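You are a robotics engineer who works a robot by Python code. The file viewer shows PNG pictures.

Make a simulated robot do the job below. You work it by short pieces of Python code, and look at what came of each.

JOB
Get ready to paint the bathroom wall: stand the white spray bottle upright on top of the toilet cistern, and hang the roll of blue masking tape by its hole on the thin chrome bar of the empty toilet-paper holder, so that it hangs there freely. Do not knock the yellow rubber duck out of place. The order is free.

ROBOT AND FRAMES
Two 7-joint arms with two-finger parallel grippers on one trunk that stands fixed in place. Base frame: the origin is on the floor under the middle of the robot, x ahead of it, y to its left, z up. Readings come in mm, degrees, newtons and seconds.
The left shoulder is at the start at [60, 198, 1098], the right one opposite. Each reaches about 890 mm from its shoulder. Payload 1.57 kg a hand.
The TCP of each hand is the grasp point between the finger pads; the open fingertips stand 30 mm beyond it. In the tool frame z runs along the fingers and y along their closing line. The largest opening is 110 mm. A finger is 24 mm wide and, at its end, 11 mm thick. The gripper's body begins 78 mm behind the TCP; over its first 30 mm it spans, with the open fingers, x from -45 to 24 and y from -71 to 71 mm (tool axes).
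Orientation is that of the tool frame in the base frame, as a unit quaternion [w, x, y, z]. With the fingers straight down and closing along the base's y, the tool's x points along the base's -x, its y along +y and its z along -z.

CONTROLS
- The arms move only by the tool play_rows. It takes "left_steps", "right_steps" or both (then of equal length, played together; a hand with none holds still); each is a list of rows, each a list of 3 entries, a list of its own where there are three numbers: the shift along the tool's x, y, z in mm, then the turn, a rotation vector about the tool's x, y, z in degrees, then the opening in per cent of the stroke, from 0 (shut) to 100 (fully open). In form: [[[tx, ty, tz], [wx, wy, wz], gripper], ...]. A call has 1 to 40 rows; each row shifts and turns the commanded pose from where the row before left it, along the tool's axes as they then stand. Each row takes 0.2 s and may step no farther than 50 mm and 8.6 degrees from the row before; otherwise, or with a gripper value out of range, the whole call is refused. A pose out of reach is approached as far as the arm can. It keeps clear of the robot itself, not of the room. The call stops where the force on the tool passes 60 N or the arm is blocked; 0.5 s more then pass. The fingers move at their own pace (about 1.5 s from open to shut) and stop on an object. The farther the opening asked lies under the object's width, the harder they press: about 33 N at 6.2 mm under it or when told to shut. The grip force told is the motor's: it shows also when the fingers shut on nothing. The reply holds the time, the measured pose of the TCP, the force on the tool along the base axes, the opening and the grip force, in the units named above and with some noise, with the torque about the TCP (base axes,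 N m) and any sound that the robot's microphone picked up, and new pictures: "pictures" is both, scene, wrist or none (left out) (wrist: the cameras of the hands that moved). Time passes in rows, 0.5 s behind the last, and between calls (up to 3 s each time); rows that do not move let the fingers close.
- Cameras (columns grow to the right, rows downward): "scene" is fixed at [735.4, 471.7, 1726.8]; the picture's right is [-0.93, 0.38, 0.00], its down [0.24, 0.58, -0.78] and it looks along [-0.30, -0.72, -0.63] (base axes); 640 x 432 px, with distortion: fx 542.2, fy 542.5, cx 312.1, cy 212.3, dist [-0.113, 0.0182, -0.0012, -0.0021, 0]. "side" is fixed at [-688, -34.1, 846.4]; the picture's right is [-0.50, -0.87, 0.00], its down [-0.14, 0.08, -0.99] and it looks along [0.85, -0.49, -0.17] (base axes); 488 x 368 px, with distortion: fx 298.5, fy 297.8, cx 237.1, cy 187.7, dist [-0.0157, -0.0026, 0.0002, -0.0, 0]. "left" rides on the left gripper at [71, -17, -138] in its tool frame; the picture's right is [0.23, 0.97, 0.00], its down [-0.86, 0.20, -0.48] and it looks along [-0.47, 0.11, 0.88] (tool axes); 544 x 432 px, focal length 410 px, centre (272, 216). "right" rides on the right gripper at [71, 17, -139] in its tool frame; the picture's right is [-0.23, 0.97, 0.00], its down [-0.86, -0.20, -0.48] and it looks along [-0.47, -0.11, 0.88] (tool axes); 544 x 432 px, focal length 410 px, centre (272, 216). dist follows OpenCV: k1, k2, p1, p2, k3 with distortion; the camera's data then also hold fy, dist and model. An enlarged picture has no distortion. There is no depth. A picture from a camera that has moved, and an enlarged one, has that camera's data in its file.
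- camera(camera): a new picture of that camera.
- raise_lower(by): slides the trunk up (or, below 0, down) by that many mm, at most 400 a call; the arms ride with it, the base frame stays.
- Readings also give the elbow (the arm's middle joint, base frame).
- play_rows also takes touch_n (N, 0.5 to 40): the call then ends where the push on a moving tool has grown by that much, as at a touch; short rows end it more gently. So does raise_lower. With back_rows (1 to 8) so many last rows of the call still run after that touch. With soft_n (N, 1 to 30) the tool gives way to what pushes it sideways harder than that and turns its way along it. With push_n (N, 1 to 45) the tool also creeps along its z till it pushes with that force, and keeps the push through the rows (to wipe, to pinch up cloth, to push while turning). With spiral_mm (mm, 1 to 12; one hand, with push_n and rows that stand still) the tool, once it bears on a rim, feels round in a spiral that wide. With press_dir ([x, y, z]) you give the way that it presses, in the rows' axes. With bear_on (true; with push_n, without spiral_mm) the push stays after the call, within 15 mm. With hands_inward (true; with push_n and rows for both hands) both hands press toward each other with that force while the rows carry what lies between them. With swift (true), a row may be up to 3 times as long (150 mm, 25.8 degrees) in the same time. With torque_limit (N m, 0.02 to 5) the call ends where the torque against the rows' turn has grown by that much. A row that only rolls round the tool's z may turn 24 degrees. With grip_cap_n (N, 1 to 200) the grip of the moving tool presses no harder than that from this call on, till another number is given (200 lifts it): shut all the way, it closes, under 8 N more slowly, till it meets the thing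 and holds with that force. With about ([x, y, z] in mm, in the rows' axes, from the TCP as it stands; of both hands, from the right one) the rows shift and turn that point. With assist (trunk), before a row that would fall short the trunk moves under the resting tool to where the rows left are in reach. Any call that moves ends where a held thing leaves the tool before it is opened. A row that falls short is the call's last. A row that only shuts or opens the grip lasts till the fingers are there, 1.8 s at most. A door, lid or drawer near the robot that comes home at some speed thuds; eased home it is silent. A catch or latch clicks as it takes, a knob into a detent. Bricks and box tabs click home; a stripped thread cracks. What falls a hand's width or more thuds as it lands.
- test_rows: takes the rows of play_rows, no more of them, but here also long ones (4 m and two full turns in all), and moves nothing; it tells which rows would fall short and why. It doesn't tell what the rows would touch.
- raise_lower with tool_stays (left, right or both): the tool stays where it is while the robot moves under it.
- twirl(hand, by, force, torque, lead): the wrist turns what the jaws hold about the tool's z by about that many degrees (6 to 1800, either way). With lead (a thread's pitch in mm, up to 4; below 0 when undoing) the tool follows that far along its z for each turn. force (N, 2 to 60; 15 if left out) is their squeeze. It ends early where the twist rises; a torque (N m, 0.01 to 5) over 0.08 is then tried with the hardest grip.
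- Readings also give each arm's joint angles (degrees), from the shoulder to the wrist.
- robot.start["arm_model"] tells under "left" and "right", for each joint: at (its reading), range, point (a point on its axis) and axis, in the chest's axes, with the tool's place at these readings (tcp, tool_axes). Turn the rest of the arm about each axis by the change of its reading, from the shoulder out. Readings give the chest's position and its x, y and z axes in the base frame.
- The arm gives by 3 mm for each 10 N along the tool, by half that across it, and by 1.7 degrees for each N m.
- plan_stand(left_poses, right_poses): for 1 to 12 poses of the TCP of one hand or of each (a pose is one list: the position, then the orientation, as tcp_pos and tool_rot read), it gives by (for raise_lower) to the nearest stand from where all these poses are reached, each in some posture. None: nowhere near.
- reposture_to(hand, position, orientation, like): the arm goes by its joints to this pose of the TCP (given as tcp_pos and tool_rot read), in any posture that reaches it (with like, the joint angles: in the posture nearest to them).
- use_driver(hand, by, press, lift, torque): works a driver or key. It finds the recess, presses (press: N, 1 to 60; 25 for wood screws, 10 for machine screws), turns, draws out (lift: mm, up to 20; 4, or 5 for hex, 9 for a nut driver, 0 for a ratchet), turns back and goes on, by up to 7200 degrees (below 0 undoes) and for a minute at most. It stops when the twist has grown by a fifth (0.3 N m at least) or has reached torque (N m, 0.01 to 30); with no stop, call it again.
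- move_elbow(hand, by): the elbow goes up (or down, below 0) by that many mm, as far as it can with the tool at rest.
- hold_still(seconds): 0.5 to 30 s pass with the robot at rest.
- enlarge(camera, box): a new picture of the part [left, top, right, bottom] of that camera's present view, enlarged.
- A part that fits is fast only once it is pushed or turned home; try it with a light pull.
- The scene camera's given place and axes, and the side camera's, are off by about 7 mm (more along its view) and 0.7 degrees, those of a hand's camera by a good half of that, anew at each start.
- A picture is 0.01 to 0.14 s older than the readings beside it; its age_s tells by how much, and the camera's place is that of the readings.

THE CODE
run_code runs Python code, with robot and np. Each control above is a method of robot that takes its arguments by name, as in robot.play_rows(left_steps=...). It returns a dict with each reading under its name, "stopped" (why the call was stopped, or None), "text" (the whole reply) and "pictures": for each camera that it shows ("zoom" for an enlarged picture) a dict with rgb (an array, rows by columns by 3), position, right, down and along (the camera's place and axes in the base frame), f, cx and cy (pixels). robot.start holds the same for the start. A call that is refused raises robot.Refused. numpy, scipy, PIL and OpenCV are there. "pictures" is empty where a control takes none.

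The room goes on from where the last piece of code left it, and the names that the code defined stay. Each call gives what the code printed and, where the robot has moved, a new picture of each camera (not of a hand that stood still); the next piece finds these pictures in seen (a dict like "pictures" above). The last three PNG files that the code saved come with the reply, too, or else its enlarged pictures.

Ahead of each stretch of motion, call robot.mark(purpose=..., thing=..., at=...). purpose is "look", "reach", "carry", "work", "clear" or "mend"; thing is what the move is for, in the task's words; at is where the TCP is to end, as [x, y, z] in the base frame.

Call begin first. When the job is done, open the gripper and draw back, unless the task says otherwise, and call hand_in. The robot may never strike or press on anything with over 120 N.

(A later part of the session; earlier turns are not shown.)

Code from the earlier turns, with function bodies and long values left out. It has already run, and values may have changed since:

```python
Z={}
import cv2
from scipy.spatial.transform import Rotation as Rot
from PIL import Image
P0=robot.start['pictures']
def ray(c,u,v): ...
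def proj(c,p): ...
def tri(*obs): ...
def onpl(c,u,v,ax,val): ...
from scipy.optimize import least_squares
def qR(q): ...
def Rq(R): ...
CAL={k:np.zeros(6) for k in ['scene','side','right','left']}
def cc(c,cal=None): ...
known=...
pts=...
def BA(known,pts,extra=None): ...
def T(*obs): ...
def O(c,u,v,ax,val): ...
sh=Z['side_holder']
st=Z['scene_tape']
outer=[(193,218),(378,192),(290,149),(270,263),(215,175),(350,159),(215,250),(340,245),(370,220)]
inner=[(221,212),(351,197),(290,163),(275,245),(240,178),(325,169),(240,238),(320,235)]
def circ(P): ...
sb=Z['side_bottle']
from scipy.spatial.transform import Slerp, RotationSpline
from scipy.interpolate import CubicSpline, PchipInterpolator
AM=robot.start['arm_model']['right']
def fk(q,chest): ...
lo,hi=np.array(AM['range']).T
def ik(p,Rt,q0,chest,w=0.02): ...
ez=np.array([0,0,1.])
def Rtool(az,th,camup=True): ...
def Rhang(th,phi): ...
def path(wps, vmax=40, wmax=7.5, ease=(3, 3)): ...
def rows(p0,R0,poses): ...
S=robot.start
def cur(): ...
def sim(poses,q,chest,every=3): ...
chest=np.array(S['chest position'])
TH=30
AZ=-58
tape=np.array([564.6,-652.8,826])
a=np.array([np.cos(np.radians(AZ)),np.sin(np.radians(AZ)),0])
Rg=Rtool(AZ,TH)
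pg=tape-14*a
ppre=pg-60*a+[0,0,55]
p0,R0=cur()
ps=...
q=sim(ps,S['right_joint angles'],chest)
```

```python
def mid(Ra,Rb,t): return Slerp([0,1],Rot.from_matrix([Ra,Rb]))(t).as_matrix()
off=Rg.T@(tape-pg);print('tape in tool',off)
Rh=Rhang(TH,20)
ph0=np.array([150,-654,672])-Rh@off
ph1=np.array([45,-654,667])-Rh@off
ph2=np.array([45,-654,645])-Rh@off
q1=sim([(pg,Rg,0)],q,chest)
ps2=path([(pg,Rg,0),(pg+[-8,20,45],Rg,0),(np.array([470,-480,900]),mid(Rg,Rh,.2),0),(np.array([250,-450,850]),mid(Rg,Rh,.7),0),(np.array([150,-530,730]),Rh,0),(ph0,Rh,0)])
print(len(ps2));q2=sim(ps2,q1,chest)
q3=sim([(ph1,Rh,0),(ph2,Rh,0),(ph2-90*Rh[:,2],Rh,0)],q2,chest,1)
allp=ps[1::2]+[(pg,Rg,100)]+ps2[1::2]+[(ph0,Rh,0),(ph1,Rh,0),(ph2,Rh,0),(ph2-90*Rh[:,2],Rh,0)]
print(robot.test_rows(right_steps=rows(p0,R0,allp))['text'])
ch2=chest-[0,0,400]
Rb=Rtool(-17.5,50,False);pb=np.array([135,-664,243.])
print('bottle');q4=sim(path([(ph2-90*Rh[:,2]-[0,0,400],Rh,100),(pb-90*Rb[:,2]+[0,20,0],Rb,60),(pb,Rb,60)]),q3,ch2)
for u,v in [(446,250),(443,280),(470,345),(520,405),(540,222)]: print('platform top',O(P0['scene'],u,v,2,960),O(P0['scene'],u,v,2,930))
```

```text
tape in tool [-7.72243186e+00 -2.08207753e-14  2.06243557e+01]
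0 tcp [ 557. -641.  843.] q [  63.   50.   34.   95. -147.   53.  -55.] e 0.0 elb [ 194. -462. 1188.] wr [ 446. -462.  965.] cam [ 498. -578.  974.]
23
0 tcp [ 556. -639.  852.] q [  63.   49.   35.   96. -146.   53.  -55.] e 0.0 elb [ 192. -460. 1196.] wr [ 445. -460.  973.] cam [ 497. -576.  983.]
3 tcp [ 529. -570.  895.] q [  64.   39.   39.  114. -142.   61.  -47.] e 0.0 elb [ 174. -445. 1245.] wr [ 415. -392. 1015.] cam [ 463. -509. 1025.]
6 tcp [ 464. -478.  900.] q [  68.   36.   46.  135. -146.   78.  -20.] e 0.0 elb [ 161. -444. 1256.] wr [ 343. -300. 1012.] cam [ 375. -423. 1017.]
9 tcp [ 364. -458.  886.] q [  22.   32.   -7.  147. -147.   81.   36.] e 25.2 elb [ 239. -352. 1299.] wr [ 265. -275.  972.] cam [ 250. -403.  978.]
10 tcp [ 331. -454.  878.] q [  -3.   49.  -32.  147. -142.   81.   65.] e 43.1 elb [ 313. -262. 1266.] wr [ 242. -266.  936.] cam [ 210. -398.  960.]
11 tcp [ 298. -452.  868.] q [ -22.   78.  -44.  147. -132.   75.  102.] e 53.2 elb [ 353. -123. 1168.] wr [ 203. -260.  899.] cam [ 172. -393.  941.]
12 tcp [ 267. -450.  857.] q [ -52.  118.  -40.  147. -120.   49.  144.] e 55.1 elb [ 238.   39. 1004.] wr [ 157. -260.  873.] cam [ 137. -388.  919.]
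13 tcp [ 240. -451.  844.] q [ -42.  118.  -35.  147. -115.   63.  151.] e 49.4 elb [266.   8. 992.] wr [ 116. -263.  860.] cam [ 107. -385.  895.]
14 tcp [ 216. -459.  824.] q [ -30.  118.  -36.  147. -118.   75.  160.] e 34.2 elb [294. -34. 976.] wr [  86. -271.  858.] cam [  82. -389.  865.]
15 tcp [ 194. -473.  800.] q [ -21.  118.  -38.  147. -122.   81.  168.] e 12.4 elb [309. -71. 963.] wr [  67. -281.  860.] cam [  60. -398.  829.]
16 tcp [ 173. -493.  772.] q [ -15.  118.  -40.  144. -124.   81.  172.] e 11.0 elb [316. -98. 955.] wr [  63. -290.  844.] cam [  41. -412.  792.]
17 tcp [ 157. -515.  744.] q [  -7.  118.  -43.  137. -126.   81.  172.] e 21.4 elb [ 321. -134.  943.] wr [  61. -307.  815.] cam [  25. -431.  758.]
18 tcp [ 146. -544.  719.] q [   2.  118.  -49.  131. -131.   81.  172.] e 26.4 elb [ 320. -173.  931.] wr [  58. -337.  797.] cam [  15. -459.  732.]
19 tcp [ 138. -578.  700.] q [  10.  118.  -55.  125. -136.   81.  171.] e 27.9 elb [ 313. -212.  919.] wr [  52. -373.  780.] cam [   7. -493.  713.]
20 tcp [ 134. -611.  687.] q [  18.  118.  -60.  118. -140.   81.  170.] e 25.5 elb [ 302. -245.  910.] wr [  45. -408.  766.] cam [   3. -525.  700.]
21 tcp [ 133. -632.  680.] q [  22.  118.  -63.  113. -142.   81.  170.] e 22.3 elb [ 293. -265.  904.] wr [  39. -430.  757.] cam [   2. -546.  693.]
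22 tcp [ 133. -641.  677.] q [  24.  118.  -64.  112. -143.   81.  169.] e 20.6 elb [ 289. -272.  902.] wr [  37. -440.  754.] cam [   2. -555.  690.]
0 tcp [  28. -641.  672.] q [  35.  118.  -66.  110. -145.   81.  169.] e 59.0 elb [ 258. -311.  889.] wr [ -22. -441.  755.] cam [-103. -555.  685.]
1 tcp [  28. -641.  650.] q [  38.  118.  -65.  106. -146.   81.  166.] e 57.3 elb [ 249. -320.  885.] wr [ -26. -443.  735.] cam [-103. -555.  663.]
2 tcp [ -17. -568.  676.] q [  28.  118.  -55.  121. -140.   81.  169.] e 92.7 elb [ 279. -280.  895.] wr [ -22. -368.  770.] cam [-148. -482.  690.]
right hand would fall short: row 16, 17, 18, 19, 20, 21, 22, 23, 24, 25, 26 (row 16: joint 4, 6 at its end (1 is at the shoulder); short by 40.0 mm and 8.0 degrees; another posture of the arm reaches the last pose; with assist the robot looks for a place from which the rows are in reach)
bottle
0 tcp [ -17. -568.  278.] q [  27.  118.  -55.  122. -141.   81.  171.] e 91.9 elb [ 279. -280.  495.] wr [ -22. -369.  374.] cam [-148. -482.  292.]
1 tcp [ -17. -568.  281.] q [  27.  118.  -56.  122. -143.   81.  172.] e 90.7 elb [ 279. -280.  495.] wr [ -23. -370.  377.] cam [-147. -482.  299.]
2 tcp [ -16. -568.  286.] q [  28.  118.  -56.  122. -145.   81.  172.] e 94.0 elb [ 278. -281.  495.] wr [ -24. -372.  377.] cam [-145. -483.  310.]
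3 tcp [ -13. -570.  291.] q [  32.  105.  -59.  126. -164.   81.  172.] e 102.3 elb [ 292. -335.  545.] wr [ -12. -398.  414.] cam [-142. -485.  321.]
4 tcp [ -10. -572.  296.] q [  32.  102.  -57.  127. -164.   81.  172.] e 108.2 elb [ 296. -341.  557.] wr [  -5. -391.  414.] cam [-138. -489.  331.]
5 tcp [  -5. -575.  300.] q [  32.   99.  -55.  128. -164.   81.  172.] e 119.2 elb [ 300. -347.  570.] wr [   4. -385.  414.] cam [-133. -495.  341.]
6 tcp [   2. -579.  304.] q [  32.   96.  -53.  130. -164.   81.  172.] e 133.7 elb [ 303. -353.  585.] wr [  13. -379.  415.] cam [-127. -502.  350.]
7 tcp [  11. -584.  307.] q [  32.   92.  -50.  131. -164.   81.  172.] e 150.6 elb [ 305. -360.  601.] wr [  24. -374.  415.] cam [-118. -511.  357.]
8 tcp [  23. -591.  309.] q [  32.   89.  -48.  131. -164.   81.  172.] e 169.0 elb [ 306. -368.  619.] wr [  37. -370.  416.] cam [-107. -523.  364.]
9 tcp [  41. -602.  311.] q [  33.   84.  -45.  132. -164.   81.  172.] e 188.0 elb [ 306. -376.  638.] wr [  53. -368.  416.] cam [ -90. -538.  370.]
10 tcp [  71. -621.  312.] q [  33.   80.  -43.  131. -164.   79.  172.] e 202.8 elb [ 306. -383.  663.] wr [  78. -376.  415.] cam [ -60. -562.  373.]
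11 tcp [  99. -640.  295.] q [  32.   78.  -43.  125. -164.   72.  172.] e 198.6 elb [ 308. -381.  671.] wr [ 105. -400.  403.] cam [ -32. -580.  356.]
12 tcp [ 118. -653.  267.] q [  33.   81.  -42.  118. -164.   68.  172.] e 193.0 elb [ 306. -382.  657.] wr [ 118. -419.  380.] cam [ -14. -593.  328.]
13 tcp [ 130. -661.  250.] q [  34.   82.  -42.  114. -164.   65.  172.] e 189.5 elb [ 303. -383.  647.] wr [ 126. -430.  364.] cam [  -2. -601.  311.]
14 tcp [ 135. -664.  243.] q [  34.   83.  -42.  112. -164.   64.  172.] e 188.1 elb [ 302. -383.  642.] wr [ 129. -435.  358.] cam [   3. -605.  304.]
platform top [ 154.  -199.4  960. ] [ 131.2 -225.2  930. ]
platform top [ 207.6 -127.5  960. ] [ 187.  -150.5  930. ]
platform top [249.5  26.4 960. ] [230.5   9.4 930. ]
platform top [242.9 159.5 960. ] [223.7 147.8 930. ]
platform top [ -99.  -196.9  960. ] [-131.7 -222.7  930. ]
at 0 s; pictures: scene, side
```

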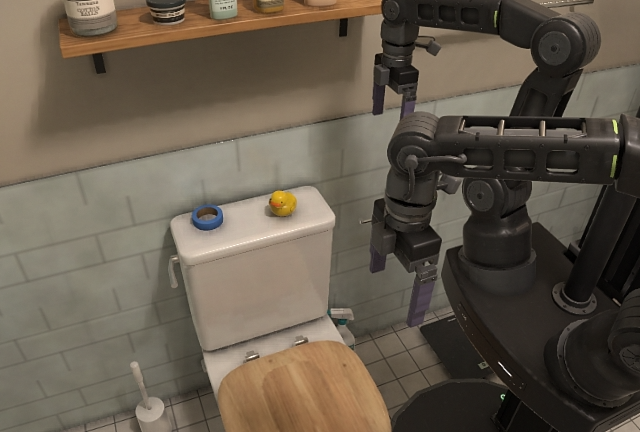

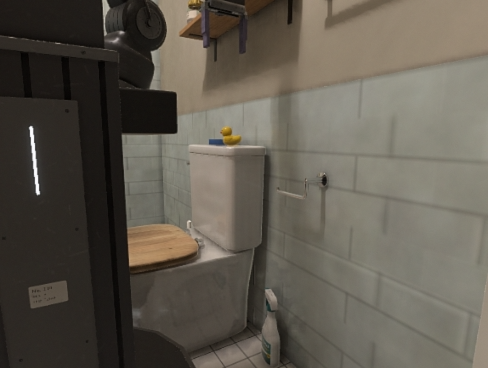

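```python
TH=27;AZ=-75
a=np.array([np.cos(np.radians(AZ)),np.sin(np.radians(AZ)),0])
Rg=Rtool(AZ,TH,False);pg=tape-14*a;pg[2]=842
off=Rg.T@(tape-pg);ax=Rg.T@ez;print(off,ax)
def Rhang2(phi,yaw=0):
    a=np.array([0,-np.cos(np.radians(phi)),-np.sin(np.radians(phi))]);u=np.array([1.,0,0]);c,s=np.cos(np.radians(TH)),np.sin(np.radians(TH))
    z=c*a-s*u;x=-(s*a+c*u)
    return Rot.from_euler('z',yaw,degrees=True).as_matrix()@np.array([x,np.cross(z,x),z]).T
ppre=pg-55*a+[0,0,50]
ps=path([(p0,R0,100),(np.array([400,-510,1010]),mid(R0,Rg,.6),100),(ppre,Rg,100)])
q=sim(ps,S['right_joint angles'],chest)
q1=sim([(pg,Rg,0)],q,chest)
PHI=20
Rh=Rhang2(PHI);Rh0=Rhang2(PHI,13)
ph0=np.array([140,-654,672])-Rh0@off
ph1=np.array([45,-654,667])-Rh@off
ph2=np.array([45,-654,645])-Rh@off
ps2=path([(pg,Rg,0),(pg+[-15,5,90],Rg,0),(np.array([380,-635,990]),mid(Rg,Rh0,.3),0),(np.array([175,-635,925]),mid(Rg,Rh0,.85),0),(ph0+[-3,0,140],Rh0,0),(ph0,Rh0,0)])
print(len(ps2));q2=sim(ps2,q1,chest,2)
pw=ph2-85*Rh[:,2]
q3=sim([(ph1,Rh,0),(ph2,Rh,0),(pw,Rh,0)],q2,chest,1)
allp=ps[1::3]+[(pg,Rg,100)]+ps2[1::2]+[(ph0,Rh0,0),(ph1,Rh,0),(ph2,Rh,0),(pw,Rh,0)]
up=np.array([0,0,400])
Rb=Rtool(-17.5,50,False)
ps3=path([(pw-up,Rh,100),(pb-90*Rb[:,2]+[0,20,0],Rb,60),(pb,Rb,60)])
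print('bottle');q4=sim(ps3,q3,ch2)
print(robot.test_rows(right_steps=rows(p0,R0,allp+[(p+up,r,g) for p,r,g in ps3[1::2]+ps3[-1:]]))['text'])
```

```text
[ 7.90023739e+00 -5.96249823e-14  1.97379393e+01] [-0.89100652  0.         -0.4539905 ]
0 tcp [ 161. -477. 1134.] q [ 72. -33.   7. 115.  -4.  78. -65.] e 0.0 elb [  22. -167. 1404.] wr [ 157. -474. 1377.] cam [  88. -457. 1272.]
3 tcp [ 240. -482. 1100.] q [ 74. -34.  16. 123.   3.  59. -47.] e 0.0 elb [  30. -159. 1404.] wr [ 199. -442. 1336.] cam [ 153. -427. 1219.]
6 tcp [ 333. -496. 1051.] q [ 85. -31.  37. 131.   5.  30. -22.] e 0.0 elb [  69. -167. 1407.] wr [ 261. -404. 1265.] cam [ 244. -401. 1139.]
9 tcp [ 421. -516.  996.] q [122. -38.  80. 130.  16.   4.   1.] e 0.0 elb [ 186. -152. 1378.] wr [ 340. -372. 1173.] cam [ 347. -388. 1048.]
10 tcp [ 450. -527.  975.] q [129. -40.  90. 128.  79.  -5. -52.] e 10.5 elb [ 213. -154. 1364.] wr [ 363. -361. 1145.] cam [ 384. -390. 1015.]
11 tcp [ 477. -541.  953.] q [129. -55.  90. 128.  22.  -2.  22.] e 45.2 elb [ 247.  -93. 1322.] wr [ 380. -333. 1127.] cam [ 422. -397.  981.]
12 tcp [ 504. -557.  931.] q [129. -80.  90. 126. -71.  -7. 140.] e 77.2 elb [ 279.  -15. 1221.] wr [ 401. -299. 1087.] cam [ 459. -408.  948.]
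13 tcp [ 527. -572.  910.] q [129. -84.  93. 124. -76.  -4. 155.] e 105.0 elb [ 281.   -5. 1201.] wr [ 412. -284. 1066.] cam [ 493. -419.  918.]
14 tcp [ 541. -582.  897.] q [129. -84.  94. 124. -90.  -1. 172.] e 124.0 elb [ 281.   -4. 1200.] wr [ 417. -278. 1059.] cam [ 514. -427.  899.]
15 tcp [ 547. -586.  892.] q [129. -84.  95. 123. -18.   1. 101.] e 132.0 elb [ 281.   -4. 1199.] wr [ 420. -275. 1055.] cam [ 523. -431.  892.]
0 tcp [ 561. -639.  842.] q [129. -84.  97. 125.  25.  -2.  59.] e 202.1 elb [ 281.   -4. 1198.] wr [ 410. -275. 1045.] cam [ 537. -484.  842.]
23
0 tcp [ 561. -639.  851.] q [129. -84.  96. 125.  21.  -1.  63.] e 197.5 elb [ 281.   -4. 1199.] wr [ 411. -276. 1049.] cam [ 537. -484.  851.]
1 tcp [ 559. -637.  873.] q [129. -84.  94. 124.  -3.  -1.  86.] e 186.4 elb [ 281.   -4. 1200.] wr [ 412. -280. 1057.] cam [ 535. -482.  873.]
2 tcp [ 554. -635.  908.] q [129. -84.  91. 124. -65.  -2. 146.] e 168.8 elb [ 281.   -5. 1201.] wr [ 413. -287. 1073.] cam [ 530. -480.  907.]
3 tcp [ 538. -634.  942.] q [129. -52.  90. 124. -99.   9. 153.] e 146.6 elb [ 241. -105. 1332.] wr [ 394. -339. 1145.] cam [ 513. -479.  942.]
4 tcp [ 504. -634.  962.] q [ 129.  -30.   90.  125. -105.   19.  136.] e 119.9 elb [ 186. -196. 1382.] wr [ 365. -383. 1166.] cam [ 478. -480.  963.]
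5 tcp [ 467. -635.  975.] q [ 129.  -19.   90.  125. -107.   26.  124.] e 94.8 elb [ 152. -244. 1391.] wr [ 346. -404. 1167.] cam [ 439. -480.  978.]
6 tcp [ 429. -635.  984.] q [ 129.  -12.   90.  126. -108.   32.  114.] e 72.0 elb [ 129. -274. 1391.] wr [ 332. -415. 1162.] cam [ 399. -481.  989.]
7 tcp [ 391. -635.  990.] q [ 129.   -7.   90.  128. -109.   39.  105.] e 52.7 elb [ 110. -297. 1387.] wr [ 320. -421. 1154.] cam [ 358. -482.  997.]
8 tcp [ 354. -635.  989.] q [ 129.   -1.   90.  130. -112.   47.   97.] e 39.0 elb [  90. -321. 1381.] wr [ 306. -424. 1143.] cam [ 319. -482. 1000.]
10 tcp [ 286. -635.  979.] q [ 106.   17.   70.  132. -120.   72.   83.] e 0.0 elb [  63. -399. 1334.] wr [ 299. -422. 1095.] cam [ 249. -483.  996.]
12 tcp [ 226. -635.  959.] q [ 109.   16.   64.  138. -125.   74.   77.] e 0.0 elb [  58. -396. 1336.] wr [ 258. -419. 1066.] cam [ 187. -485.  983.]
14 tcp [ 178. -635.  928.] q [ 100.   21.   47.  141. -133.   81.   71.] e 0.0 elb [  64. -418. 1315.] wr [ 227. -416. 1021.] cam [ 140. -486.  959.]
16 tcp [ 154. -637.  860.] q [  57.   32.   -3.  136. -134.   81.   80.] e 0.0 elb [ 165. -433. 1270.] wr [ 214. -415.  937.] cam [ 119. -488.  896.]
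18 tcp [ 150. -638.  782.] q [  50.   50.  -12.  126. -133.   81.   88.] e 0.0 elb [ 221. -445. 1191.] wr [ 211. -415.  856.] cam [ 115. -489.  819.]
20 tcp [ 151. -638.  708.] q [  51.   64.  -13.  114. -132.   81.   91.] e 0.0 elb [ 239. -450. 1116.] wr [ 213. -415.  782.] cam [ 117. -489.  745.]
22 tcp [ 153. -638.  677.] q [  52.   70.  -12.  108. -131.   81.   91.] e 0.0 elb [ 240. -449. 1085.] wr [ 214. -415.  751.] cam [ 118. -489.  714.]
0 tcp [  61. -641.  672.] q [  59.   69.  -13.  107. -127.   78.   94.] e 0.0 elb [ 208. -469. 1079.] wr [ 171. -437.  746.] cam [  61. -488.  709.]
1 tcp [  61. -641.  650.] q [  60.   73.  -13.  103. -126.   78.   94.] e 0.0 elb [ 207. -467. 1058.] wr [ 171. -437.  724.] cam [  61. -488.  687.]
2 tcp [ 100. -570.  676.] q [  47.   72.  -13.  113. -115.   81.  100.] e 0.0 elb [ 261. -432. 1076.] wr [ 210. -366.  750.] cam [  99. -417.  713.]
bottle
0 tcp [  99. -570.  277.] q [  47.   71.  -13.  115. -117.   80.  101.] e 0.0 elb [ 259. -434.  683.] wr [ 206. -367.  357.] cam [  97. -418.  317.]
3 tcp [  93. -571.  288.] q [  52.   58.  -16.  129. -141.   70.  112.] e 0.0 elb [ 225. -456.  746.] wr [ 154. -380.  425.] cam [  64. -430.  352.]
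5 tcp [  89. -574.  296.] q [  60.   48.  -18.  135. -164.   62.  120.] e 2.9 elb [ 177. -469.  791.] wr [ 110. -403.  468.] cam [  35. -447.  372.]
6 tcp [  87. -576.  299.] q [ 129.   53.   46.  135. -164.   60.   67.] e 18.3 elb [ -85. -460.  776.] wr [  99. -431.  495.] cam [  21. -457.  379.]
7 tcp [  85. -578.  302.] q [ 129.   47.   44.  134. -164.   47.   71.] e 25.4 elb [ -74. -455.  807.] wr [  83. -451.  509.] cam [   7. -469.  384.]
8 tcp [  83. -582.  305.] q [ 129.   43.   43.  131. -164.   34.   74.] e 35.1 elb [ -65. -450.  827.] wr [  69. -475.  520.] cam [  -6. -481.  386.]
9 tcp [  82. -586.  308.] q [ 129.   40.   41.  127. -164.   20.   76.] e 45.4 elb [ -61. -446.  838.] wr [  54. -505.  527.] cam [ -19. -496.  386.]
10 tcp [  81. -592.  310.] q [ 129.   40.   40.  120. -164.    6.   75.] e 54.1 elb [ -61. -446.  838.] wr [  35. -541.  529.] cam [ -31. -511.  384.]
12 tcp [  80. -617.  312.] q [ 123.   43.   19.  107. -110.  -36.   20.] e 0.0 elb [ -57. -458.  818.] wr [ -66. -568.  499.] cam [ -51. -556.  374.]
15 tcp [ 130. -661.  250.] q [ 113.   56.   18.   92. -112.  -33.   26.] e 0.0 elb [ -37. -488.  748.] wr [ -19. -614.  436.] cam [  -2. -601.  311.]
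16 tcp [ 135. -664.  243.] q [ 112.   57.   18.   91. -112.  -32.   27.] e 0.0 elb [ -34. -490.  740.] wr [ -14. -617.  429.] cam [   3. -605.  304.]
right hand would fall short: row 4, 5, 6, 7, 8, 9, 10, 11, 12, 13, 14, 15, 16, 17, 18, 19, 20, 21, 22, 23, 24, 25, 26, 27 (row 4: joint 1 at its end (1 is at the shoulder); short by 8.0 mm and 2.0 degrees; another posture of the arm reaches the last pose; with assist the robot looks for a place from which the rows are in reach)
at 0 s; pictures: scene, side
```

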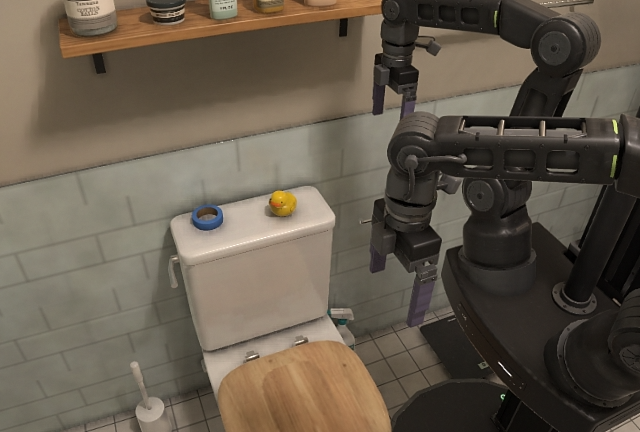

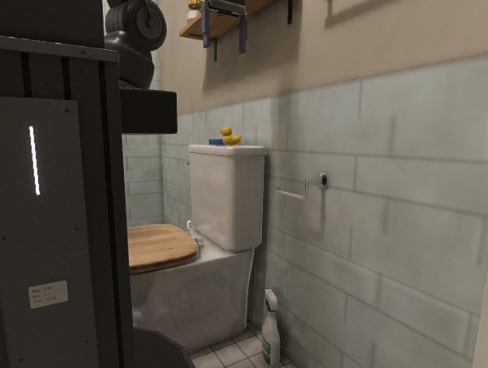

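```python
midq=(lo+hi)/2;half=(hi-lo)/2
def ik2(p,Rt,qref,chest,qi=None,m=15):
    def r(q):
        a,b,_=fk(q,chest)
        return np.r_[a-p,np.degrees(Rot.from_matrix(b@Rt.T).as_rotvec())*4,0.02*(q-qref),0.15*np.maximum(0,np.abs(q-midq)-half+m)]
    s=least_squares(r,np.clip(qref if qi is None else qi,lo+.1,hi-.1),bounds=(lo,hi));return s.x,np.linalg.norm(s.fun[:6])
def show(q,chest,n=''):
    p,Rm,pts=fk(q,chest);print(n,'tcp',p.round(),'z',Rm[:,2].round(2),'q',np.round(q),'elb',pts[3].round(),'wr',pts[5].round(),'cam',(p+Rm@[71,17,-139]).round())
qs=np.array(S['right_joint angles'])
qa,e=ik2(ppre,Rg,qs,chest,[60,30,30,110,40,-50,-50]);show(qa,chest,f'pre {e:.1f}')
qb,e=ik2(pg,Rg,qa,chest);show(qb,chest,f'grasp {e:.1f}')
for PHI in (20,30,40):
    Rh=Rhang2(PHI);Rh0=Rhang2(PHI,13)
    ph0=np.array([140,-654,672])-Rh0@off;ph2=np.array([45,-654,645])-Rh@off
    qc,e=ik2(ph0+[20,0,250],Rh0,qb,chest);show(qc,chest,f'above {e:.1f}')
    qd,e=ik2(ph0,Rh0,qc,chest);show(qd,chest,f'h0 {e:.1f}')
    qe,e=ik2(ph2,Rh,qd,chest);show(qe,chest,f'h2 {e:.1f}')
    qf,e=ik2(ph2-70*Rh[:,2],Rh,qe,chest);show(qf,chest,f'w {e:.1f}')
qg,e=ik2(pb,Rb,qf,ch2,[70,30,0,90,-60,-40,-20]);show(qg,ch2,f'bottle {e:.1f}')
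qh,e=ik2(np.array([520,-610,1057]),Rtool(-50,50,False),qg,chest,[60,0,30,100,0,20,-20]);show(qh,chest,f'place {e:.1f}')
def jposes(qa,qb,chest,n,g=100):
    return [fk(qa+(qb-qa)*t,chest)[:2]+(g,) for t in np.linspace(0,1,n+1)[1:]]
for t in np.linspace(0,1,6): show(qs+(qa-qs)*t,chest)
print(robot.test_rows(right_steps=rows(p0,R0,jposes(qs,qa,chest,20)+[(pg,Rg,100)]))['text'])
```

```text
pre 0.0 tcp [ 547. -586.  892.] z [ 0.23 -0.86 -0.45] q [ 29.  42.   5.  98.  62. -62. -42.] elb [ 266. -370. 1253.] wr [ 491. -377. 1002.] cam [ 523. -431.  892.]
grasp 0.0 tcp [ 561. -639.  842.] z [ 0.23 -0.86 -0.45] q [ 33.  52.   2.  85.  58. -56. -42.] elb [ 283. -386. 1202.] wr [ 505. -430.  952.] cam [ 537. -484.  842.]
above 0.0 tcp [ 173. -638.  927.] z [-0.25 -0.92 -0.3 ] q [  17.   24.  -38.  139.   57.  -67. -104.] elb [ 197. -352. 1330.] wr [ 234. -415. 1001.] cam [ 138. -489.  964.]
h0 0.0 tcp [ 153. -638.  677.] z [-0.25 -0.92 -0.3 ] q [ 33.  77. -30. 108.  60. -66. -78.] elb [ 307. -384. 1073.] wr [ 214. -415.  751.] cam [ 118. -489.  714.]
h2 0.0 tcp [  61. -641.  650.] z [-0.45 -0.84 -0.3 ] q [ 42.  80. -30. 103.  65. -63. -77.] elb [ 276. -413. 1043.] wr [ 171. -437.  724.] cam [  61. -488.  687.]
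w 0.0 tcp [  93. -582.  671.] z [-0.45 -0.84 -0.3 ] q [ 33.  78. -27. 112.  73. -66. -75.] elb [ 309. -379. 1065.] wr [ 203. -379.  745.] cam [  93. -430.  709.]
above 0.0 tcp [ 173. -639.  929.] z [-0.27 -0.85 -0.45] q [  39.   12.  -15.  138.   60.  -63. -123.] elb [ 132. -363. 1350.] wr [ 238. -431. 1037.] cam [ 140. -499.  992.]
h0 0.0 tcp [ 153. -639.  679.] z [-0.27 -0.85 -0.45] q [ 46.  64. -18. 112.  51. -67. -92.] elb [ 255. -437. 1122.] wr [ 218. -431.  787.] cam [ 120. -499.  742.]
h2 0.0 tcp [  61. -642.  652.] z [-0.45 -0.77 -0.45] q [ 54.  68. -19. 107.  55. -63. -89.] elb [ 225. -459. 1093.] wr [ 171. -454.  760.] cam [  61. -498.  715.]
w 0.0 tcp [  93. -588.  683.] z [-0.45 -0.77 -0.45] q [ 44.  64. -19. 118.  62. -66. -86.] elb [ 262. -431. 1122.] wr [ 203. -400.  791.] cam [  93. -444.  747.]
above 0.0 tcp [ 173. -640.  931.] z [-0.29 -0.77 -0.57] q [  42.    7.  -12.  134.   71.  -54. -141.] elb [ 109. -352. 1362.] wr [ 243. -454. 1070.] cam [ 144. -513. 1018.]
h0 0.0 tcp [ 153. -640.  681.] z [-0.29 -0.77 -0.57] q [  55.   55.   -9.  114.   49.  -61. -107.] elb [ 211. -462. 1157.] wr [ 223. -453.  820.] cam [ 124. -513.  768.]
h2 0.0 tcp [  61. -643.  654.] z [-0.45 -0.68 -0.57] q [  63.   59.  -11.  110.   52.  -58. -103.] elb [ 182. -480. 1130.] wr [ 171. -477.  793.] cam [  61. -513.  741.]
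w 0.0 tcp [  93. -595.  694.] z [-0.45 -0.68 -0.57] q [  58.   53.   -8.  121.   58.  -64. -102.] elb [ 199. -465. 1168.] wr [ 203. -430.  833.] cam [  93. -465.  781.]
bottle 0.0 tcp [ 135. -664.  243.] z [ 0.61 -0.19 -0.77] q [ 70.  64. -39.  91. -72. -67.  25.] elb [ 137. -498.  706.] wr [ -14. -617.  429.] cam [   3. -605.  304.]
place 0.0 tcp [ 520. -610. 1057.] z [ 0.41 -0.49 -0.77] q [ 25.  11.  -8.  95. -48.  30.  46.] elb [ 142. -340. 1361.] wr [ 420. -490. 1243.] cam [ 441. -489. 1118.]
 tcp [ 152. -475. 1139.] z [-0. -0. -1.] q [ 72. -34.   6. 115.  -5.  80. -66.] elb [  21. -165. 1404.] wr [ 152. -475. 1382.] cam [  81. -458. 1278.]
 tcp [ 307. -553. 1100.] z [ 0.38 -0.14 -0.91] q [ 64. -18.   6. 112.   9.  52. -62.] elb [  35. -246. 1403.] wr [ 214. -520. 1322.] cam [ 190. -515. 1197.]
 tcp [ 443. -602. 1073.] z [ 0.63 -0.28 -0.73] q [ 55.  -3.   6. 108.  22.  23. -57.] elb [  73. -315. 1385.] wr [ 290. -535. 1250.] cam [ 310. -536. 1125.]
 tcp [ 532. -630. 1030.] z [ 0.67 -0.47 -0.58] q [ 46.  12.   5. 105.  35.  -5. -52.] elb [ 130. -362. 1351.] wr [ 370. -515. 1170.] cam [ 417. -526. 1053.]
 tcp [ 567. -628.  963.] z [ 0.52 -0.69 -0.51] q [ 37.  27.   5. 101.  49. -34. -47.] elb [ 198. -381. 1306.] wr [ 441. -461. 1087.] cam [ 492. -490.  974.]
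 tcp [ 547. -586.  892.] z [ 0.23 -0.86 -0.45] q [ 29.  42.   5.  98.  62. -62. -42.] elb [ 266. -370. 1253.] wr [ 491. -377. 1002.] cam [ 523. -431.  892.]
every row is in reach
at 0 s; pictures: scene, side
```

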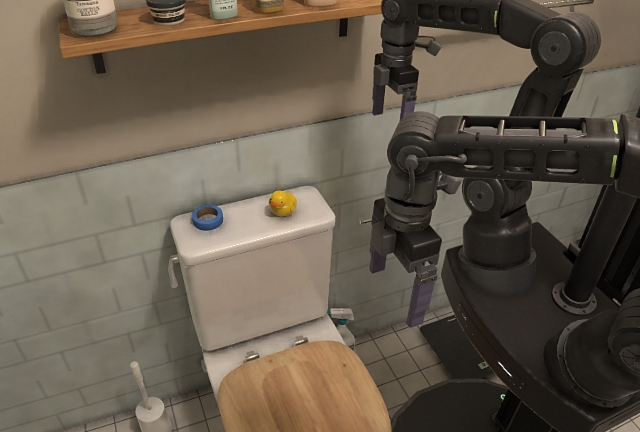

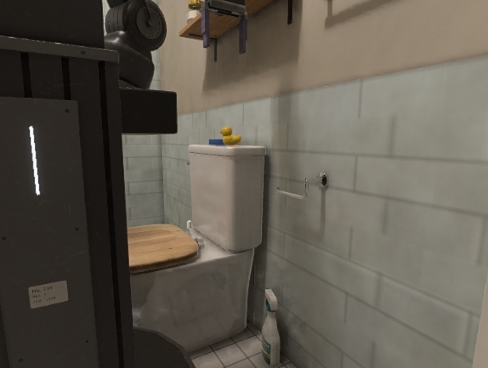

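```python
c=cc(Z['scene_rf'])
def f(x):
    X,w,zb,zt=x
    return np.r_[proj(c,p0+[X,-w,zb])-[171,130],proj(c,p0+[X,w,zb])-[213,163],proj(c,p0+[X,-w,zt])-[178,38],proj(c,p0+[X,w,zt])-[222,70]]
s=least_squares(f,[70,20,110,150]);print('side box',s.x.round(),s.fun.round())
def f(x):
    X,w,zb=x
    return np.r_[proj(c,p0+[45,w,zb])-[320,211],proj(c,p0+[X,w,zb+30])-[436,138],proj(c,p0+[45,w,zb+30])-[326,160]]
s=least_squares(f,[-24,55,78]);print('frame',s.x.round(),s.fun.round())
zz=robot.enlarge(camera="scene",box=[340,0,500,120])
zz=robot.enlarge(camera="scene",box=[320,100,540,280])
def jpath(qlist,chest,glist,vmax=42,wmax=7.5,ease=(3,3)):
    Q=np.array(qlist,float);s=np.r_[0,np.cumsum(np.linalg.norm(np.diff(Q,axis=0),axis=1))]
    fq=CubicSpline(s,Q,bc_type='natural') if len(Q)>2 else (lambda u:Q[0]+np.multiply.outer(u/s[-1],Q[1]-Q[0]))
    u=np.linspace(0,s[-1],200);F=[fk(fq(k),chest) for k in u];pp=np.array([k[0] for k in F]);rr=Rot.from_matrix([k[1] for k in F])
    c=np.r_[0,np.cumsum(np.maximum(np.linalg.norm(np.diff(pp,axis=0),axis=1)/vmax,np.degrees((rr[:-1].inv()*rr[1:]).magnitude())/wmax))]
    n=1
    while True:
        v=np.array([min(1,(i+.7)/(ease[0]+.01),(n-i-.3)/(ease[1]+.01)) for i in range(n)])
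        if v.sum()>=c[-1]:break
        n+=1
    uu=np.interp(np.cumsum(v)/v.sum()*c[-1],c,u)
    return [(fk(fq(k),chest)[0],Rot.from_matrix(fk(fq(k),chest)[1]).as_matrix(),float(np.interp(k,s,glist))) for k in uu]
qm=(qs+qa)/2+np.array([-8,-7,2,9,0,0,0])
ps=jpath([qs,qm,qa],chest,[100]*3)
q=sim(ps,qs,chest,1)
PHI=30;Rh=Rhang2(PHI);Rh0=Rhang2(PHI,13)
ph0=np.array([140,-654,672])-Rh0@off;ph1=np.array([45,-654,667])-Rh@off;ph2=np.array([45,-654,645])-Rh@off
ps2=path([(pg,Rg,0),(pg+[-15,5,90],Rg,0),(np.array([380,-635,990]),mid(Rg,Rh0,.3),0),(np.array([175,-635,925]),mid(Rg,Rh0,.85),0),(ph0+[-3,0,140],Rh0,0),(ph0,Rh0,0)])
print(robot.test_rows(right_steps=rows(p0,R0,ps+[(pg,Rg,100)]+ps2[1::2]+[(ph0,Rh0,0),(ph1,Rh,0),(ph2,Rh,0),(ph2-70*Rh[:,2],Rh,0)]))['text'])
```

```text
side box [ 43.  16.  81. 117.] [ 1. -1. -1.  1.  2. -1. -1.  1.]
frame [ 4. 94. 92.] [ -2.  20.  -2.  -8.   2. -11.]
0 tcp [ 160. -478. 1136.] q [ 72. -33.   6. 115.  -4.  79. -66.] e 0.0 elb [  20. -168. 1404.] wr [ 155. -476. 1379.] cam [  86. -460. 1273.]
1 tcp [ 181. -485. 1129.] q [ 71. -32.   7. 115.  -2.  75. -66.] e 0.0 elb [  21. -175. 1405.] wr [ 163. -479. 1372.] cam [ 100. -466. 1262.]
2 tcp [ 214. -493. 1120.] q [ 69. -30.   8. 116.   1.  70. -66.] e 0.0 elb [  21. -187. 1406.] wr [ 177. -482. 1360.] cam [ 122. -473. 1246.]
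3 tcp [ 253. -500. 1112.] q [ 67. -27.   9. 116.   5.  63. -65.] e 0.0 elb [  23. -200. 1406.] wr [ 193. -484. 1347.] cam [ 149. -478. 1228.]
4 tcp [ 292. -505. 1105.] q [ 66. -25.  10. 116.   8.  57. -64.] e 0.0 elb [  25. -213. 1406.] wr [ 210. -485. 1333.] cam [ 178. -481. 1211.]
5 tcp [ 331. -507. 1100.] q [ 64. -22.  11. 117.  12.  51. -64.] e 0.0 elb [  29. -227. 1405.] wr [ 229. -484. 1319.] cam [ 208. -481. 1194.]
6 tcp [ 371. -507. 1097.] q [ 62. -19.  12. 117.  16.  44. -63.] e 0.0 elb [  34. -241. 1404.] wr [ 248. -482. 1305.] cam [ 240. -478. 1178.]
7 tcp [ 411. -507. 1094.] q [ 60. -16.  13. 117.  20.  36. -62.] e 0.0 elb [  41. -257. 1402.] wr [ 269. -477. 1289.] cam [ 273. -474. 1162.]
8 tcp [ 450. -507. 1090.] q [ 58. -12.  15. 117.  24.  28. -61.] e 0.0 elb [  51. -273. 1399.] wr [ 292. -471. 1272.] cam [ 309. -467. 1146.]
9 tcp [ 490. -508. 1086.] q [ 56.  -8.  17. 116.  29.  19. -59.] e 0.0 elb [  64. -292. 1393.] wr [ 318. -463. 1252.] cam [ 347. -459. 1128.]
10 tcp [ 524. -512. 1079.] q [ 54.  -3.  19. 115.  32.   9. -57.] e 0.0 elb [  80. -311. 1386.] wr [ 343. -455. 1231.] cam [ 382. -451. 1110.]
11 tcp [ 550. -520. 1067.] q [ 42.   2.  10. 114.  37.  -0. -57.] e 0.1 elb [ 100. -328. 1376.] wr [ 366. -447. 1208.] cam [ 414. -446. 1091.]
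12 tcp [ 570. -531. 1052.] q [ 41.   8.  11. 113.  39.  -9. -53.] e 0.0 elb [ 121. -342. 1365.] wr [ 389. -439. 1185.] cam [ 442. -442. 1070.]
13 tcp [ 582. -544. 1033.] q [ 40.  13.  11. 111.  42. -18. -51.] e 0.0 elb [ 143. -354. 1353.] wr [ 409. -431. 1161.] cam [ 466. -440. 1047.]
14 tcp [ 589. -556. 1010.] q [ 38.  18.  11. 109.  46. -27. -50.] e 0.0 elb [ 166. -363. 1338.] wr [ 428. -424. 1135.] cam [ 485. -439. 1023.]
15 tcp [ 589. -568.  986.] q [ 36.  23.  10. 107.  49. -35. -48.] e 0.0 elb [ 188. -370. 1322.] wr [ 445. -415. 1109.] cam [ 501. -438.  997.]
16 tcp [ 584. -577.  960.] q [ 35.  28.  10. 104.  52. -43. -47.] e 0.0 elb [ 209. -375. 1304.] wr [ 460. -407. 1081.] cam [ 512. -438.  969.]
17 tcp [ 573. -584.  934.] q [ 33.  34.   9. 102.  55. -51. -45.] e 0.0 elb [ 230. -377. 1285.] wr [ 473. -397. 1052.] cam [ 519. -436.  941.]
18 tcp [ 561. -586.  911.] q [ 32.  38.   8. 100.  58. -57. -44.] e 0.0 elb [ 248. -377. 1267.] wr [ 483. -387. 1026.] cam [ 523. -434.  915.]
19 tcp [ 551. -587.  897.] q [ 31.  41.   8.  99.  60. -62. -43.] e 0.0 elb [ 258. -376. 1255.] wr [ 489. -380. 1009.] cam [ 523. -432.  899.]
20 tcp [ 547. -586.  892.] q [ 31.  42.   7.  98.  61. -63. -42.] e 0.0 elb [ 263. -376. 1250.] wr [ 491. -377. 1002.] cam [ 523. -431.  892.]
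every row is in reach
at 0 s; pictures: scene, side, 031_zoom.png, 032_zoom.png
```

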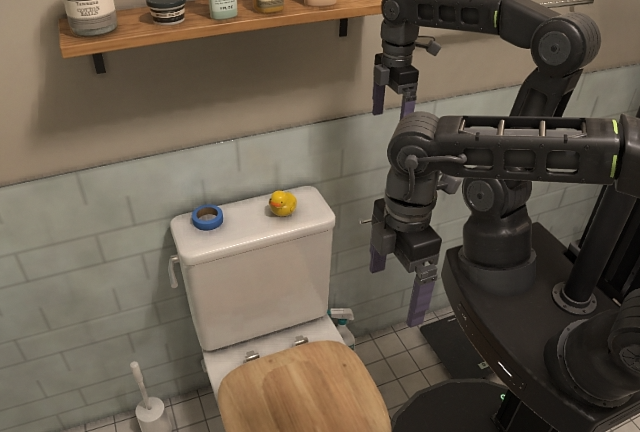

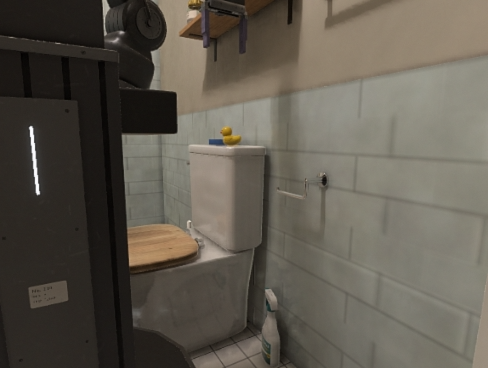

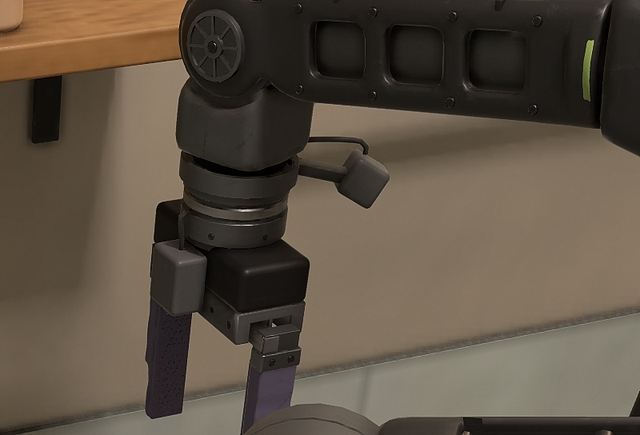

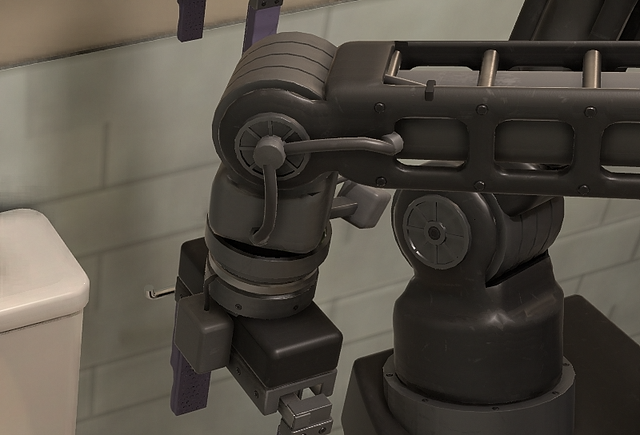

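```python
def go(poses,pictures=None,**kw):
    global S
    p,Rm=cur();rs=rows(p,Rm,poses)
    if pictures: kw['pictures']=pictures
    r=robot.play_rows(right_steps=rs,**kw);S=r
    print(r['text']);return r
robot.mark(purpose="reach",thing="roll of blue masking tape",at=[float(v) for v in pg])
r=go(ps)
```

```text
clock: 5.7
left_tcp_pos: [389.7, -25.5, 1126.6]
left_tool_rot: [-0.001, 0.0, 1.0, 0.001]
left_wrist_force: [1.0, -0.6, 0.2]
left_moment: [-0.03, -0.02, 0.01]
left_gripper_width: 109.9
left_grip_force: 0.1
left_joint angles: [-59.5, 18.2, -20.3, 96.8, -9.3, 79.1, 42.2]
left_elbow: [132.6, 198.2, 1397.9]
right_tcp_pos: [547.2, -585.1, 893.5]
right_tool_rot: [0.413, 0.518, 0.678, -0.319]
right_wrist_force: [-0.2, 0.5, -0.4]
right_moment: [-0.01, -0.01, 0.0]
right_gripper_width: 110.7
right_grip_force: 0.1
right_joint angles: [18.0, 41.5, -8.5, 99.0, 66.3, -56.6, -38.6]
right_elbow: [279.2, -339.8, 1264.2]
right joints allow a turn about the tool's z of: [220.0, -140.0]
trunk travel left (down, up): [-546.0, 44.0]
chest position: [1.5, -1.3, 1097.8]
chest axes: [[1.0, 0.0, -0.0016], [0.0, 1.0, 0.001], [0.0016, -0.001, 1.0]]
at 6 s; pictures: scene, right, side
```

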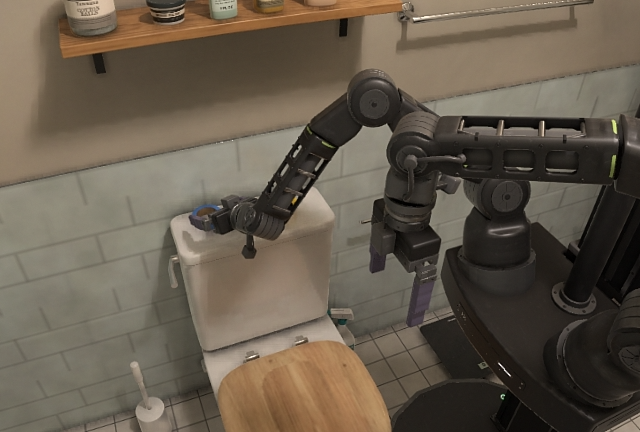

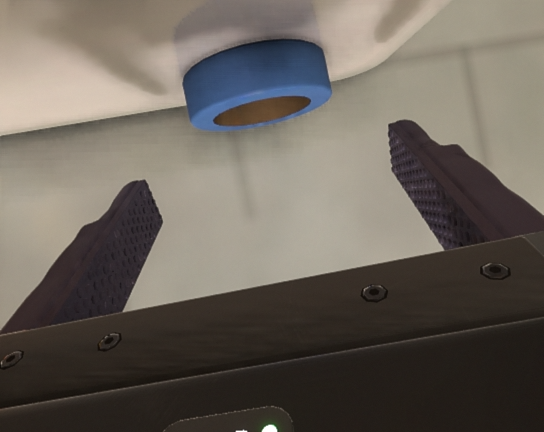

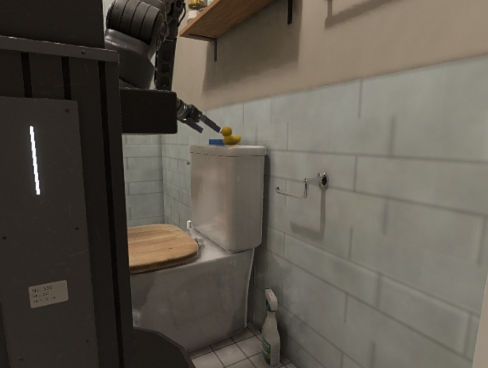

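```python
def zoom(cam,box):
    z=robot.enlarge(camera=cam,box=box)['pictures']['zoom'];z['cam']=cam;return z
def ring(c,axis,r,n=48):
    axis=np.array(axis,float);u=np.cross(axis,[.3,.5,.1]);u/=np.linalg.norm(u);v=np.cross(axis,u)
    return [c+r*(np.cos(t)*u+np.sin(t)*v) for t in np.linspace(0,2*np.pi,n,endpoint=False)]
def tapepts(c,axis):
    axis=np.array(axis,float)
    return ring(c+12*axis,axis,39.5)+ring(c-12*axis,axis,39.5)+ring(c+12*axis,axis,28)
def overlay(c,pts,name):
    im=np.ascontiguousarray(c['rgb']).astype(np.uint8).copy();c2=cc(c)
    for p in pts:
        u,v=proj(c2,p)
        if abs(u)<5000 and abs(v)<5000: cv2.circle(im,(int(round(u)),int(round(v))),1,(255,0,0),-1)
    Image.fromarray(im).save(name)
def fingerpts(p,Rm,w):
    return [p+Rm@[x,s*(w/2+t),30] for x in(-12,12) for s in(-1,1) for t in(0,11)]
Z['r_tape']=zoom('right',[160,10,360,170]);overlay(Z['r_tape'],tapepts(tape,ez),'a.png')
Z['s_pre']=zoom('side',[180,105,260,165]);overlay(Z['s_pre'],tapepts(tape,ez)[::3]+fingerpts(*cur(),110.7),'b.png')
```

```text
at 6 s; pictures: a.png, b.png
```

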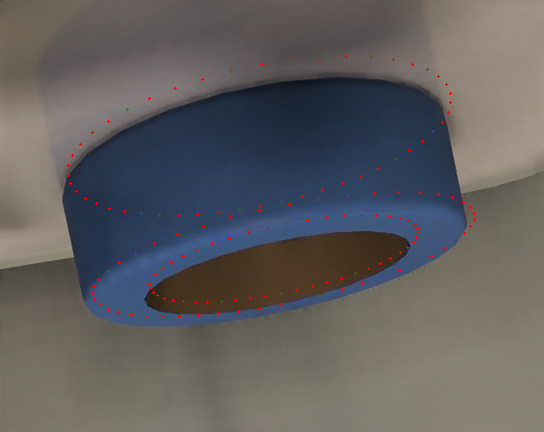

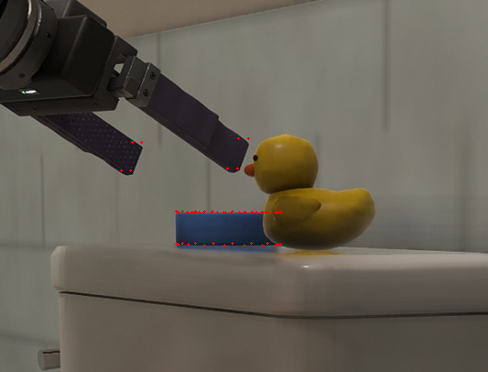

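```python
pg=tape-14*a+[-1,0,0];pg[2]=843
p,Rm=cur()
ps=path([(p,Rm,100),(pg,Rg,95)],vmax=22,ease=(2,3))
r=go(ps+[(pg,Rg,60)])
z=zoom('side',[180,115,260,175]);z=zoom('scene',[165,180,271,252])
```

```text
clock: 8.3
left_tcp_pos: [389.7, -25.5, 1126.6]
left_tool_rot: [-0.001, 0.0, 1.0, 0.001]
left_wrist_force: [-0.1, -0.5, 0.2]
left_moment: [-0.02, 0.0, -0.03]
left_gripper_width: 109.9
left_grip_force: 0.0
left_joint angles: [-59.5, 18.2, -20.3, 96.8, -9.3, 79.1, 42.2]
left_elbow: [132.6, 198.2, 1397.9]
right_tcp_pos: [561.1, -638.3, 842.7]
right_tool_rot: [0.416, 0.52, 0.675, -0.318]
right_wrist_force: [0.0, -0.1, 0.2]
right_moment: [0.05, 0.01, -0.04]
right_gripper_width: 77.7
right_grip_force: 33.1
right_joint angles: [23.6, 51.6, -10.5, 86.2, 63.4, -50.8, -37.6]
right_elbow: [299.6, -358.4, 1215.7]
right joints allow a turn about the tool's z of: [240.0, -140.0]
trunk travel left (down, up): [-546.0, 44.0]
chest position: [1.6, -1.5, 1097.8]
chest axes: [[1.0, 0.0, -0.0017], [0.0, 1.0, 0.0012], [0.0017, -0.0012, 1.0]]
at 8 s; pictures: scene, right, side, 040_zoom.png, 041_zoom.png
```

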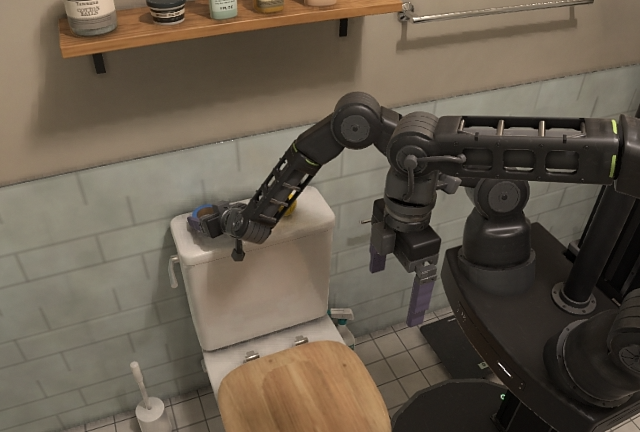

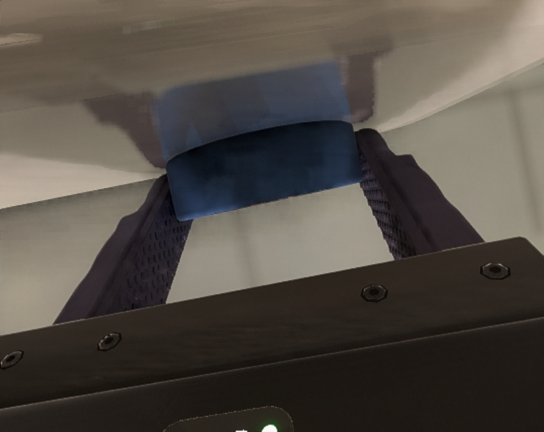

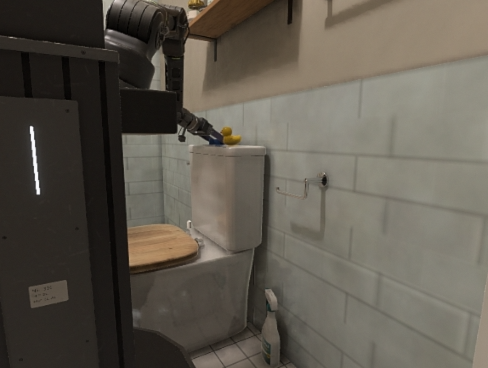

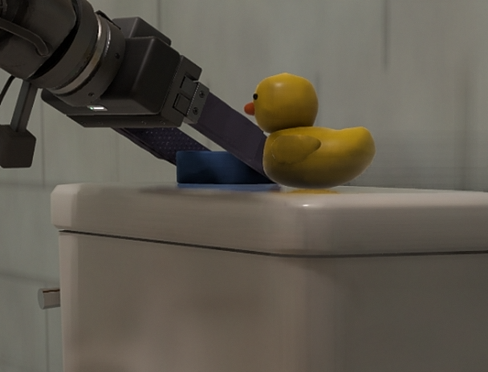

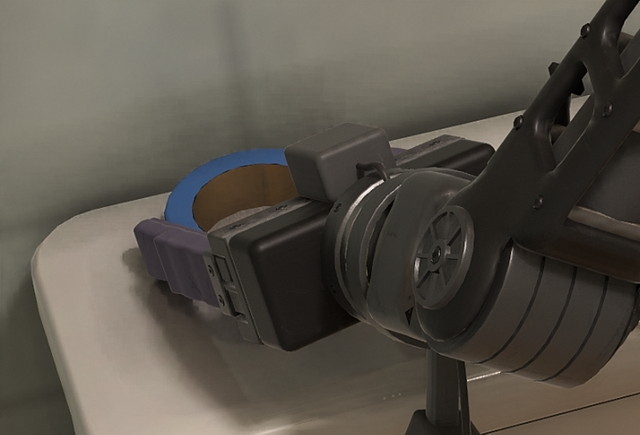

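```python
PG=dict(seen['right']);PG['cam']='right'
p,Rm=cur();off=Rm.T@(tape-p);off[1]=0;ax=Rm.T@ez;print(off,ax)
def boxpts(a,b,n=5):
    g=np.stack(np.meshgrid(*[np.linspace(a[i],b[i],n) for i in range(3)]),-1).reshape(-1,3);return g
def handpts(w):
    P=[boxpts([-12,s*w/2,-78],[12,s*(w/2+15),0]) for s in(-1,1)]+[boxpts([-12,s*w/2,0],[12,s*(w/2+11),30],3) for s in(-1,1)]
    P+=[boxpts([-24,-71,-120],[24,71,-78],7),boxpts([-45,-18,-118],[-20,18,-78]),boxpts([53,0,-170],[100,36,-128])]
    P+=[np.array(ring(np.array([0,0,z]),ez,44,16)) for z in range(-125,-290,-20)]
    return np.vstack(P)
def dbox(P,a,b): return np.linalg.norm(np.maximum(0,np.maximum(np.array(a)-P,P-np.array(b))),axis=1)
def dseg(P,a,b):
    a=np.array(a,float);b=np.array(b,float);t=np.clip((P-a)@(b-a)/((b-a)@(b-a)),0,1);return np.linalg.norm(P-a-t[:,None]*(b-a),axis=1)
ENV={'wall':lambda P:P[:,1]+721,
'cist':lambda P:np.minimum(dbox(P,[241,-715,780],[662,-528,815]),dbox(P,[248,-715,410],[655,-535,780])),
'duck':lambda P:dbox(P,[325,-668,814],[418,-565,897]),
'shelf':lambda P:np.minimum(dbox(P,[95,-730,1325],[802,-563,1500]),dbox(P,[148,-730,1222],[172,-715,1337])),
'holder':lambda P:np.min([dseg(P,[-30,-654,667],[109,-654,667])-6,dseg(P,[109,-654,667],[109,-654,676])-6,dseg(P,[-30,-654,667],[-30,-654,720])-6,dseg(P,[-30,-654,720],[-30,-720,720])-9],axis=0),
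'bowl':lambda P:np.minimum(dbox(P,[255,-720,0],[650,-450,415]),dbox(P,[235,-470,0],[665,5,460])),
}
def clear(poses,w=None,held=None,q=None,ch=None):
    best={}
    for i,(p,Rm,g) in enumerate(poses):
        sets={'hand':(handpts(w if w else g*1.1)@Rm.T+p,0)}
        if held is not None: sets['held']=(held@Rm.T+p,0)
        if q is not None:
            q,e=ik2(p,Rm,np.array(q,float),ch);pt=fk(q,ch)[2];sets['arm']=(np.linspace(pt[3],pt[5],12),60)
        for sn,(P,rad) in sets.items():
            for k,fn in ENV.items():
                d=fn(P).min()-rad
                if d<best.get((sn,k),(1e9,))[0]: best[(sn,k)]=(round(d),i)
    print({k:v for k,v in best.items() if v[0]<90});return q
TP=np.array(tapepts(off,ax)+ring(off-12*ax,ax,28))
ph0=np.array([143,-654,672])-Rh0@off
ps2=path([(p,Rm,60),(p+[-15,5,80],Rg,60),(np.array([390,-635,975]),mid(Rg,Rh0,.3),60),(np.array([185,-635,930]),mid(Rg,Rh0,.85),60),(ph0+[-3,0,140],Rh0,60),(ph0,Rh0,60)],ease=(3,4))
chest=np.array(S['chest position'])
q=clear(ps2,78,TP,S['right_joint angles'],chest);print(q.round())
ph1=np.array([45,-654,667])-Rh@off
q=clear(path([(ph0,Rh0,60),(ph1,Rh,60)],vmax=10),78,TP,q,chest)
print(len(ps2),robot.test_rows(right_steps=rows(p,Rm,ps2+[(ph1,Rh,60),(ph2,Rh,60),(ph2-70*Rh[:,2],Rh,100)]))['text'])
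```

```text
[ 8.16089752  0.         20.84774771] [-0.89213711  0.00333932 -0.45175239]
{('hand', 'wall'): (31, 16), ('hand', 'cist'): (6, 19), ('hand', 'duck'): (18, 9), ('hand', 'holder'): (20, 19), ('held', 'wall'): (26, 22), ('held', 'cist'): (8, 0), ('held', 'duck'): (21, 9), ('held', 'holder'): (14, 20), ('arm', 'cist'): (39, 22)}
[ 43.  65. -20. 112.  52. -65. -91.]
{('hand', 'wall'): (27, 9), ('hand', 'cist'): (14, 0), ('hand', 'holder'): (27, 7), ('held', 'wall'): (26, 2), ('held', 'cist'): (87, 0), ('held', 'holder'): (16, 5), ('arm', 'cist'): (35, 6)}
23 every row is in reach
at 8 s; pictures: scene, side
```

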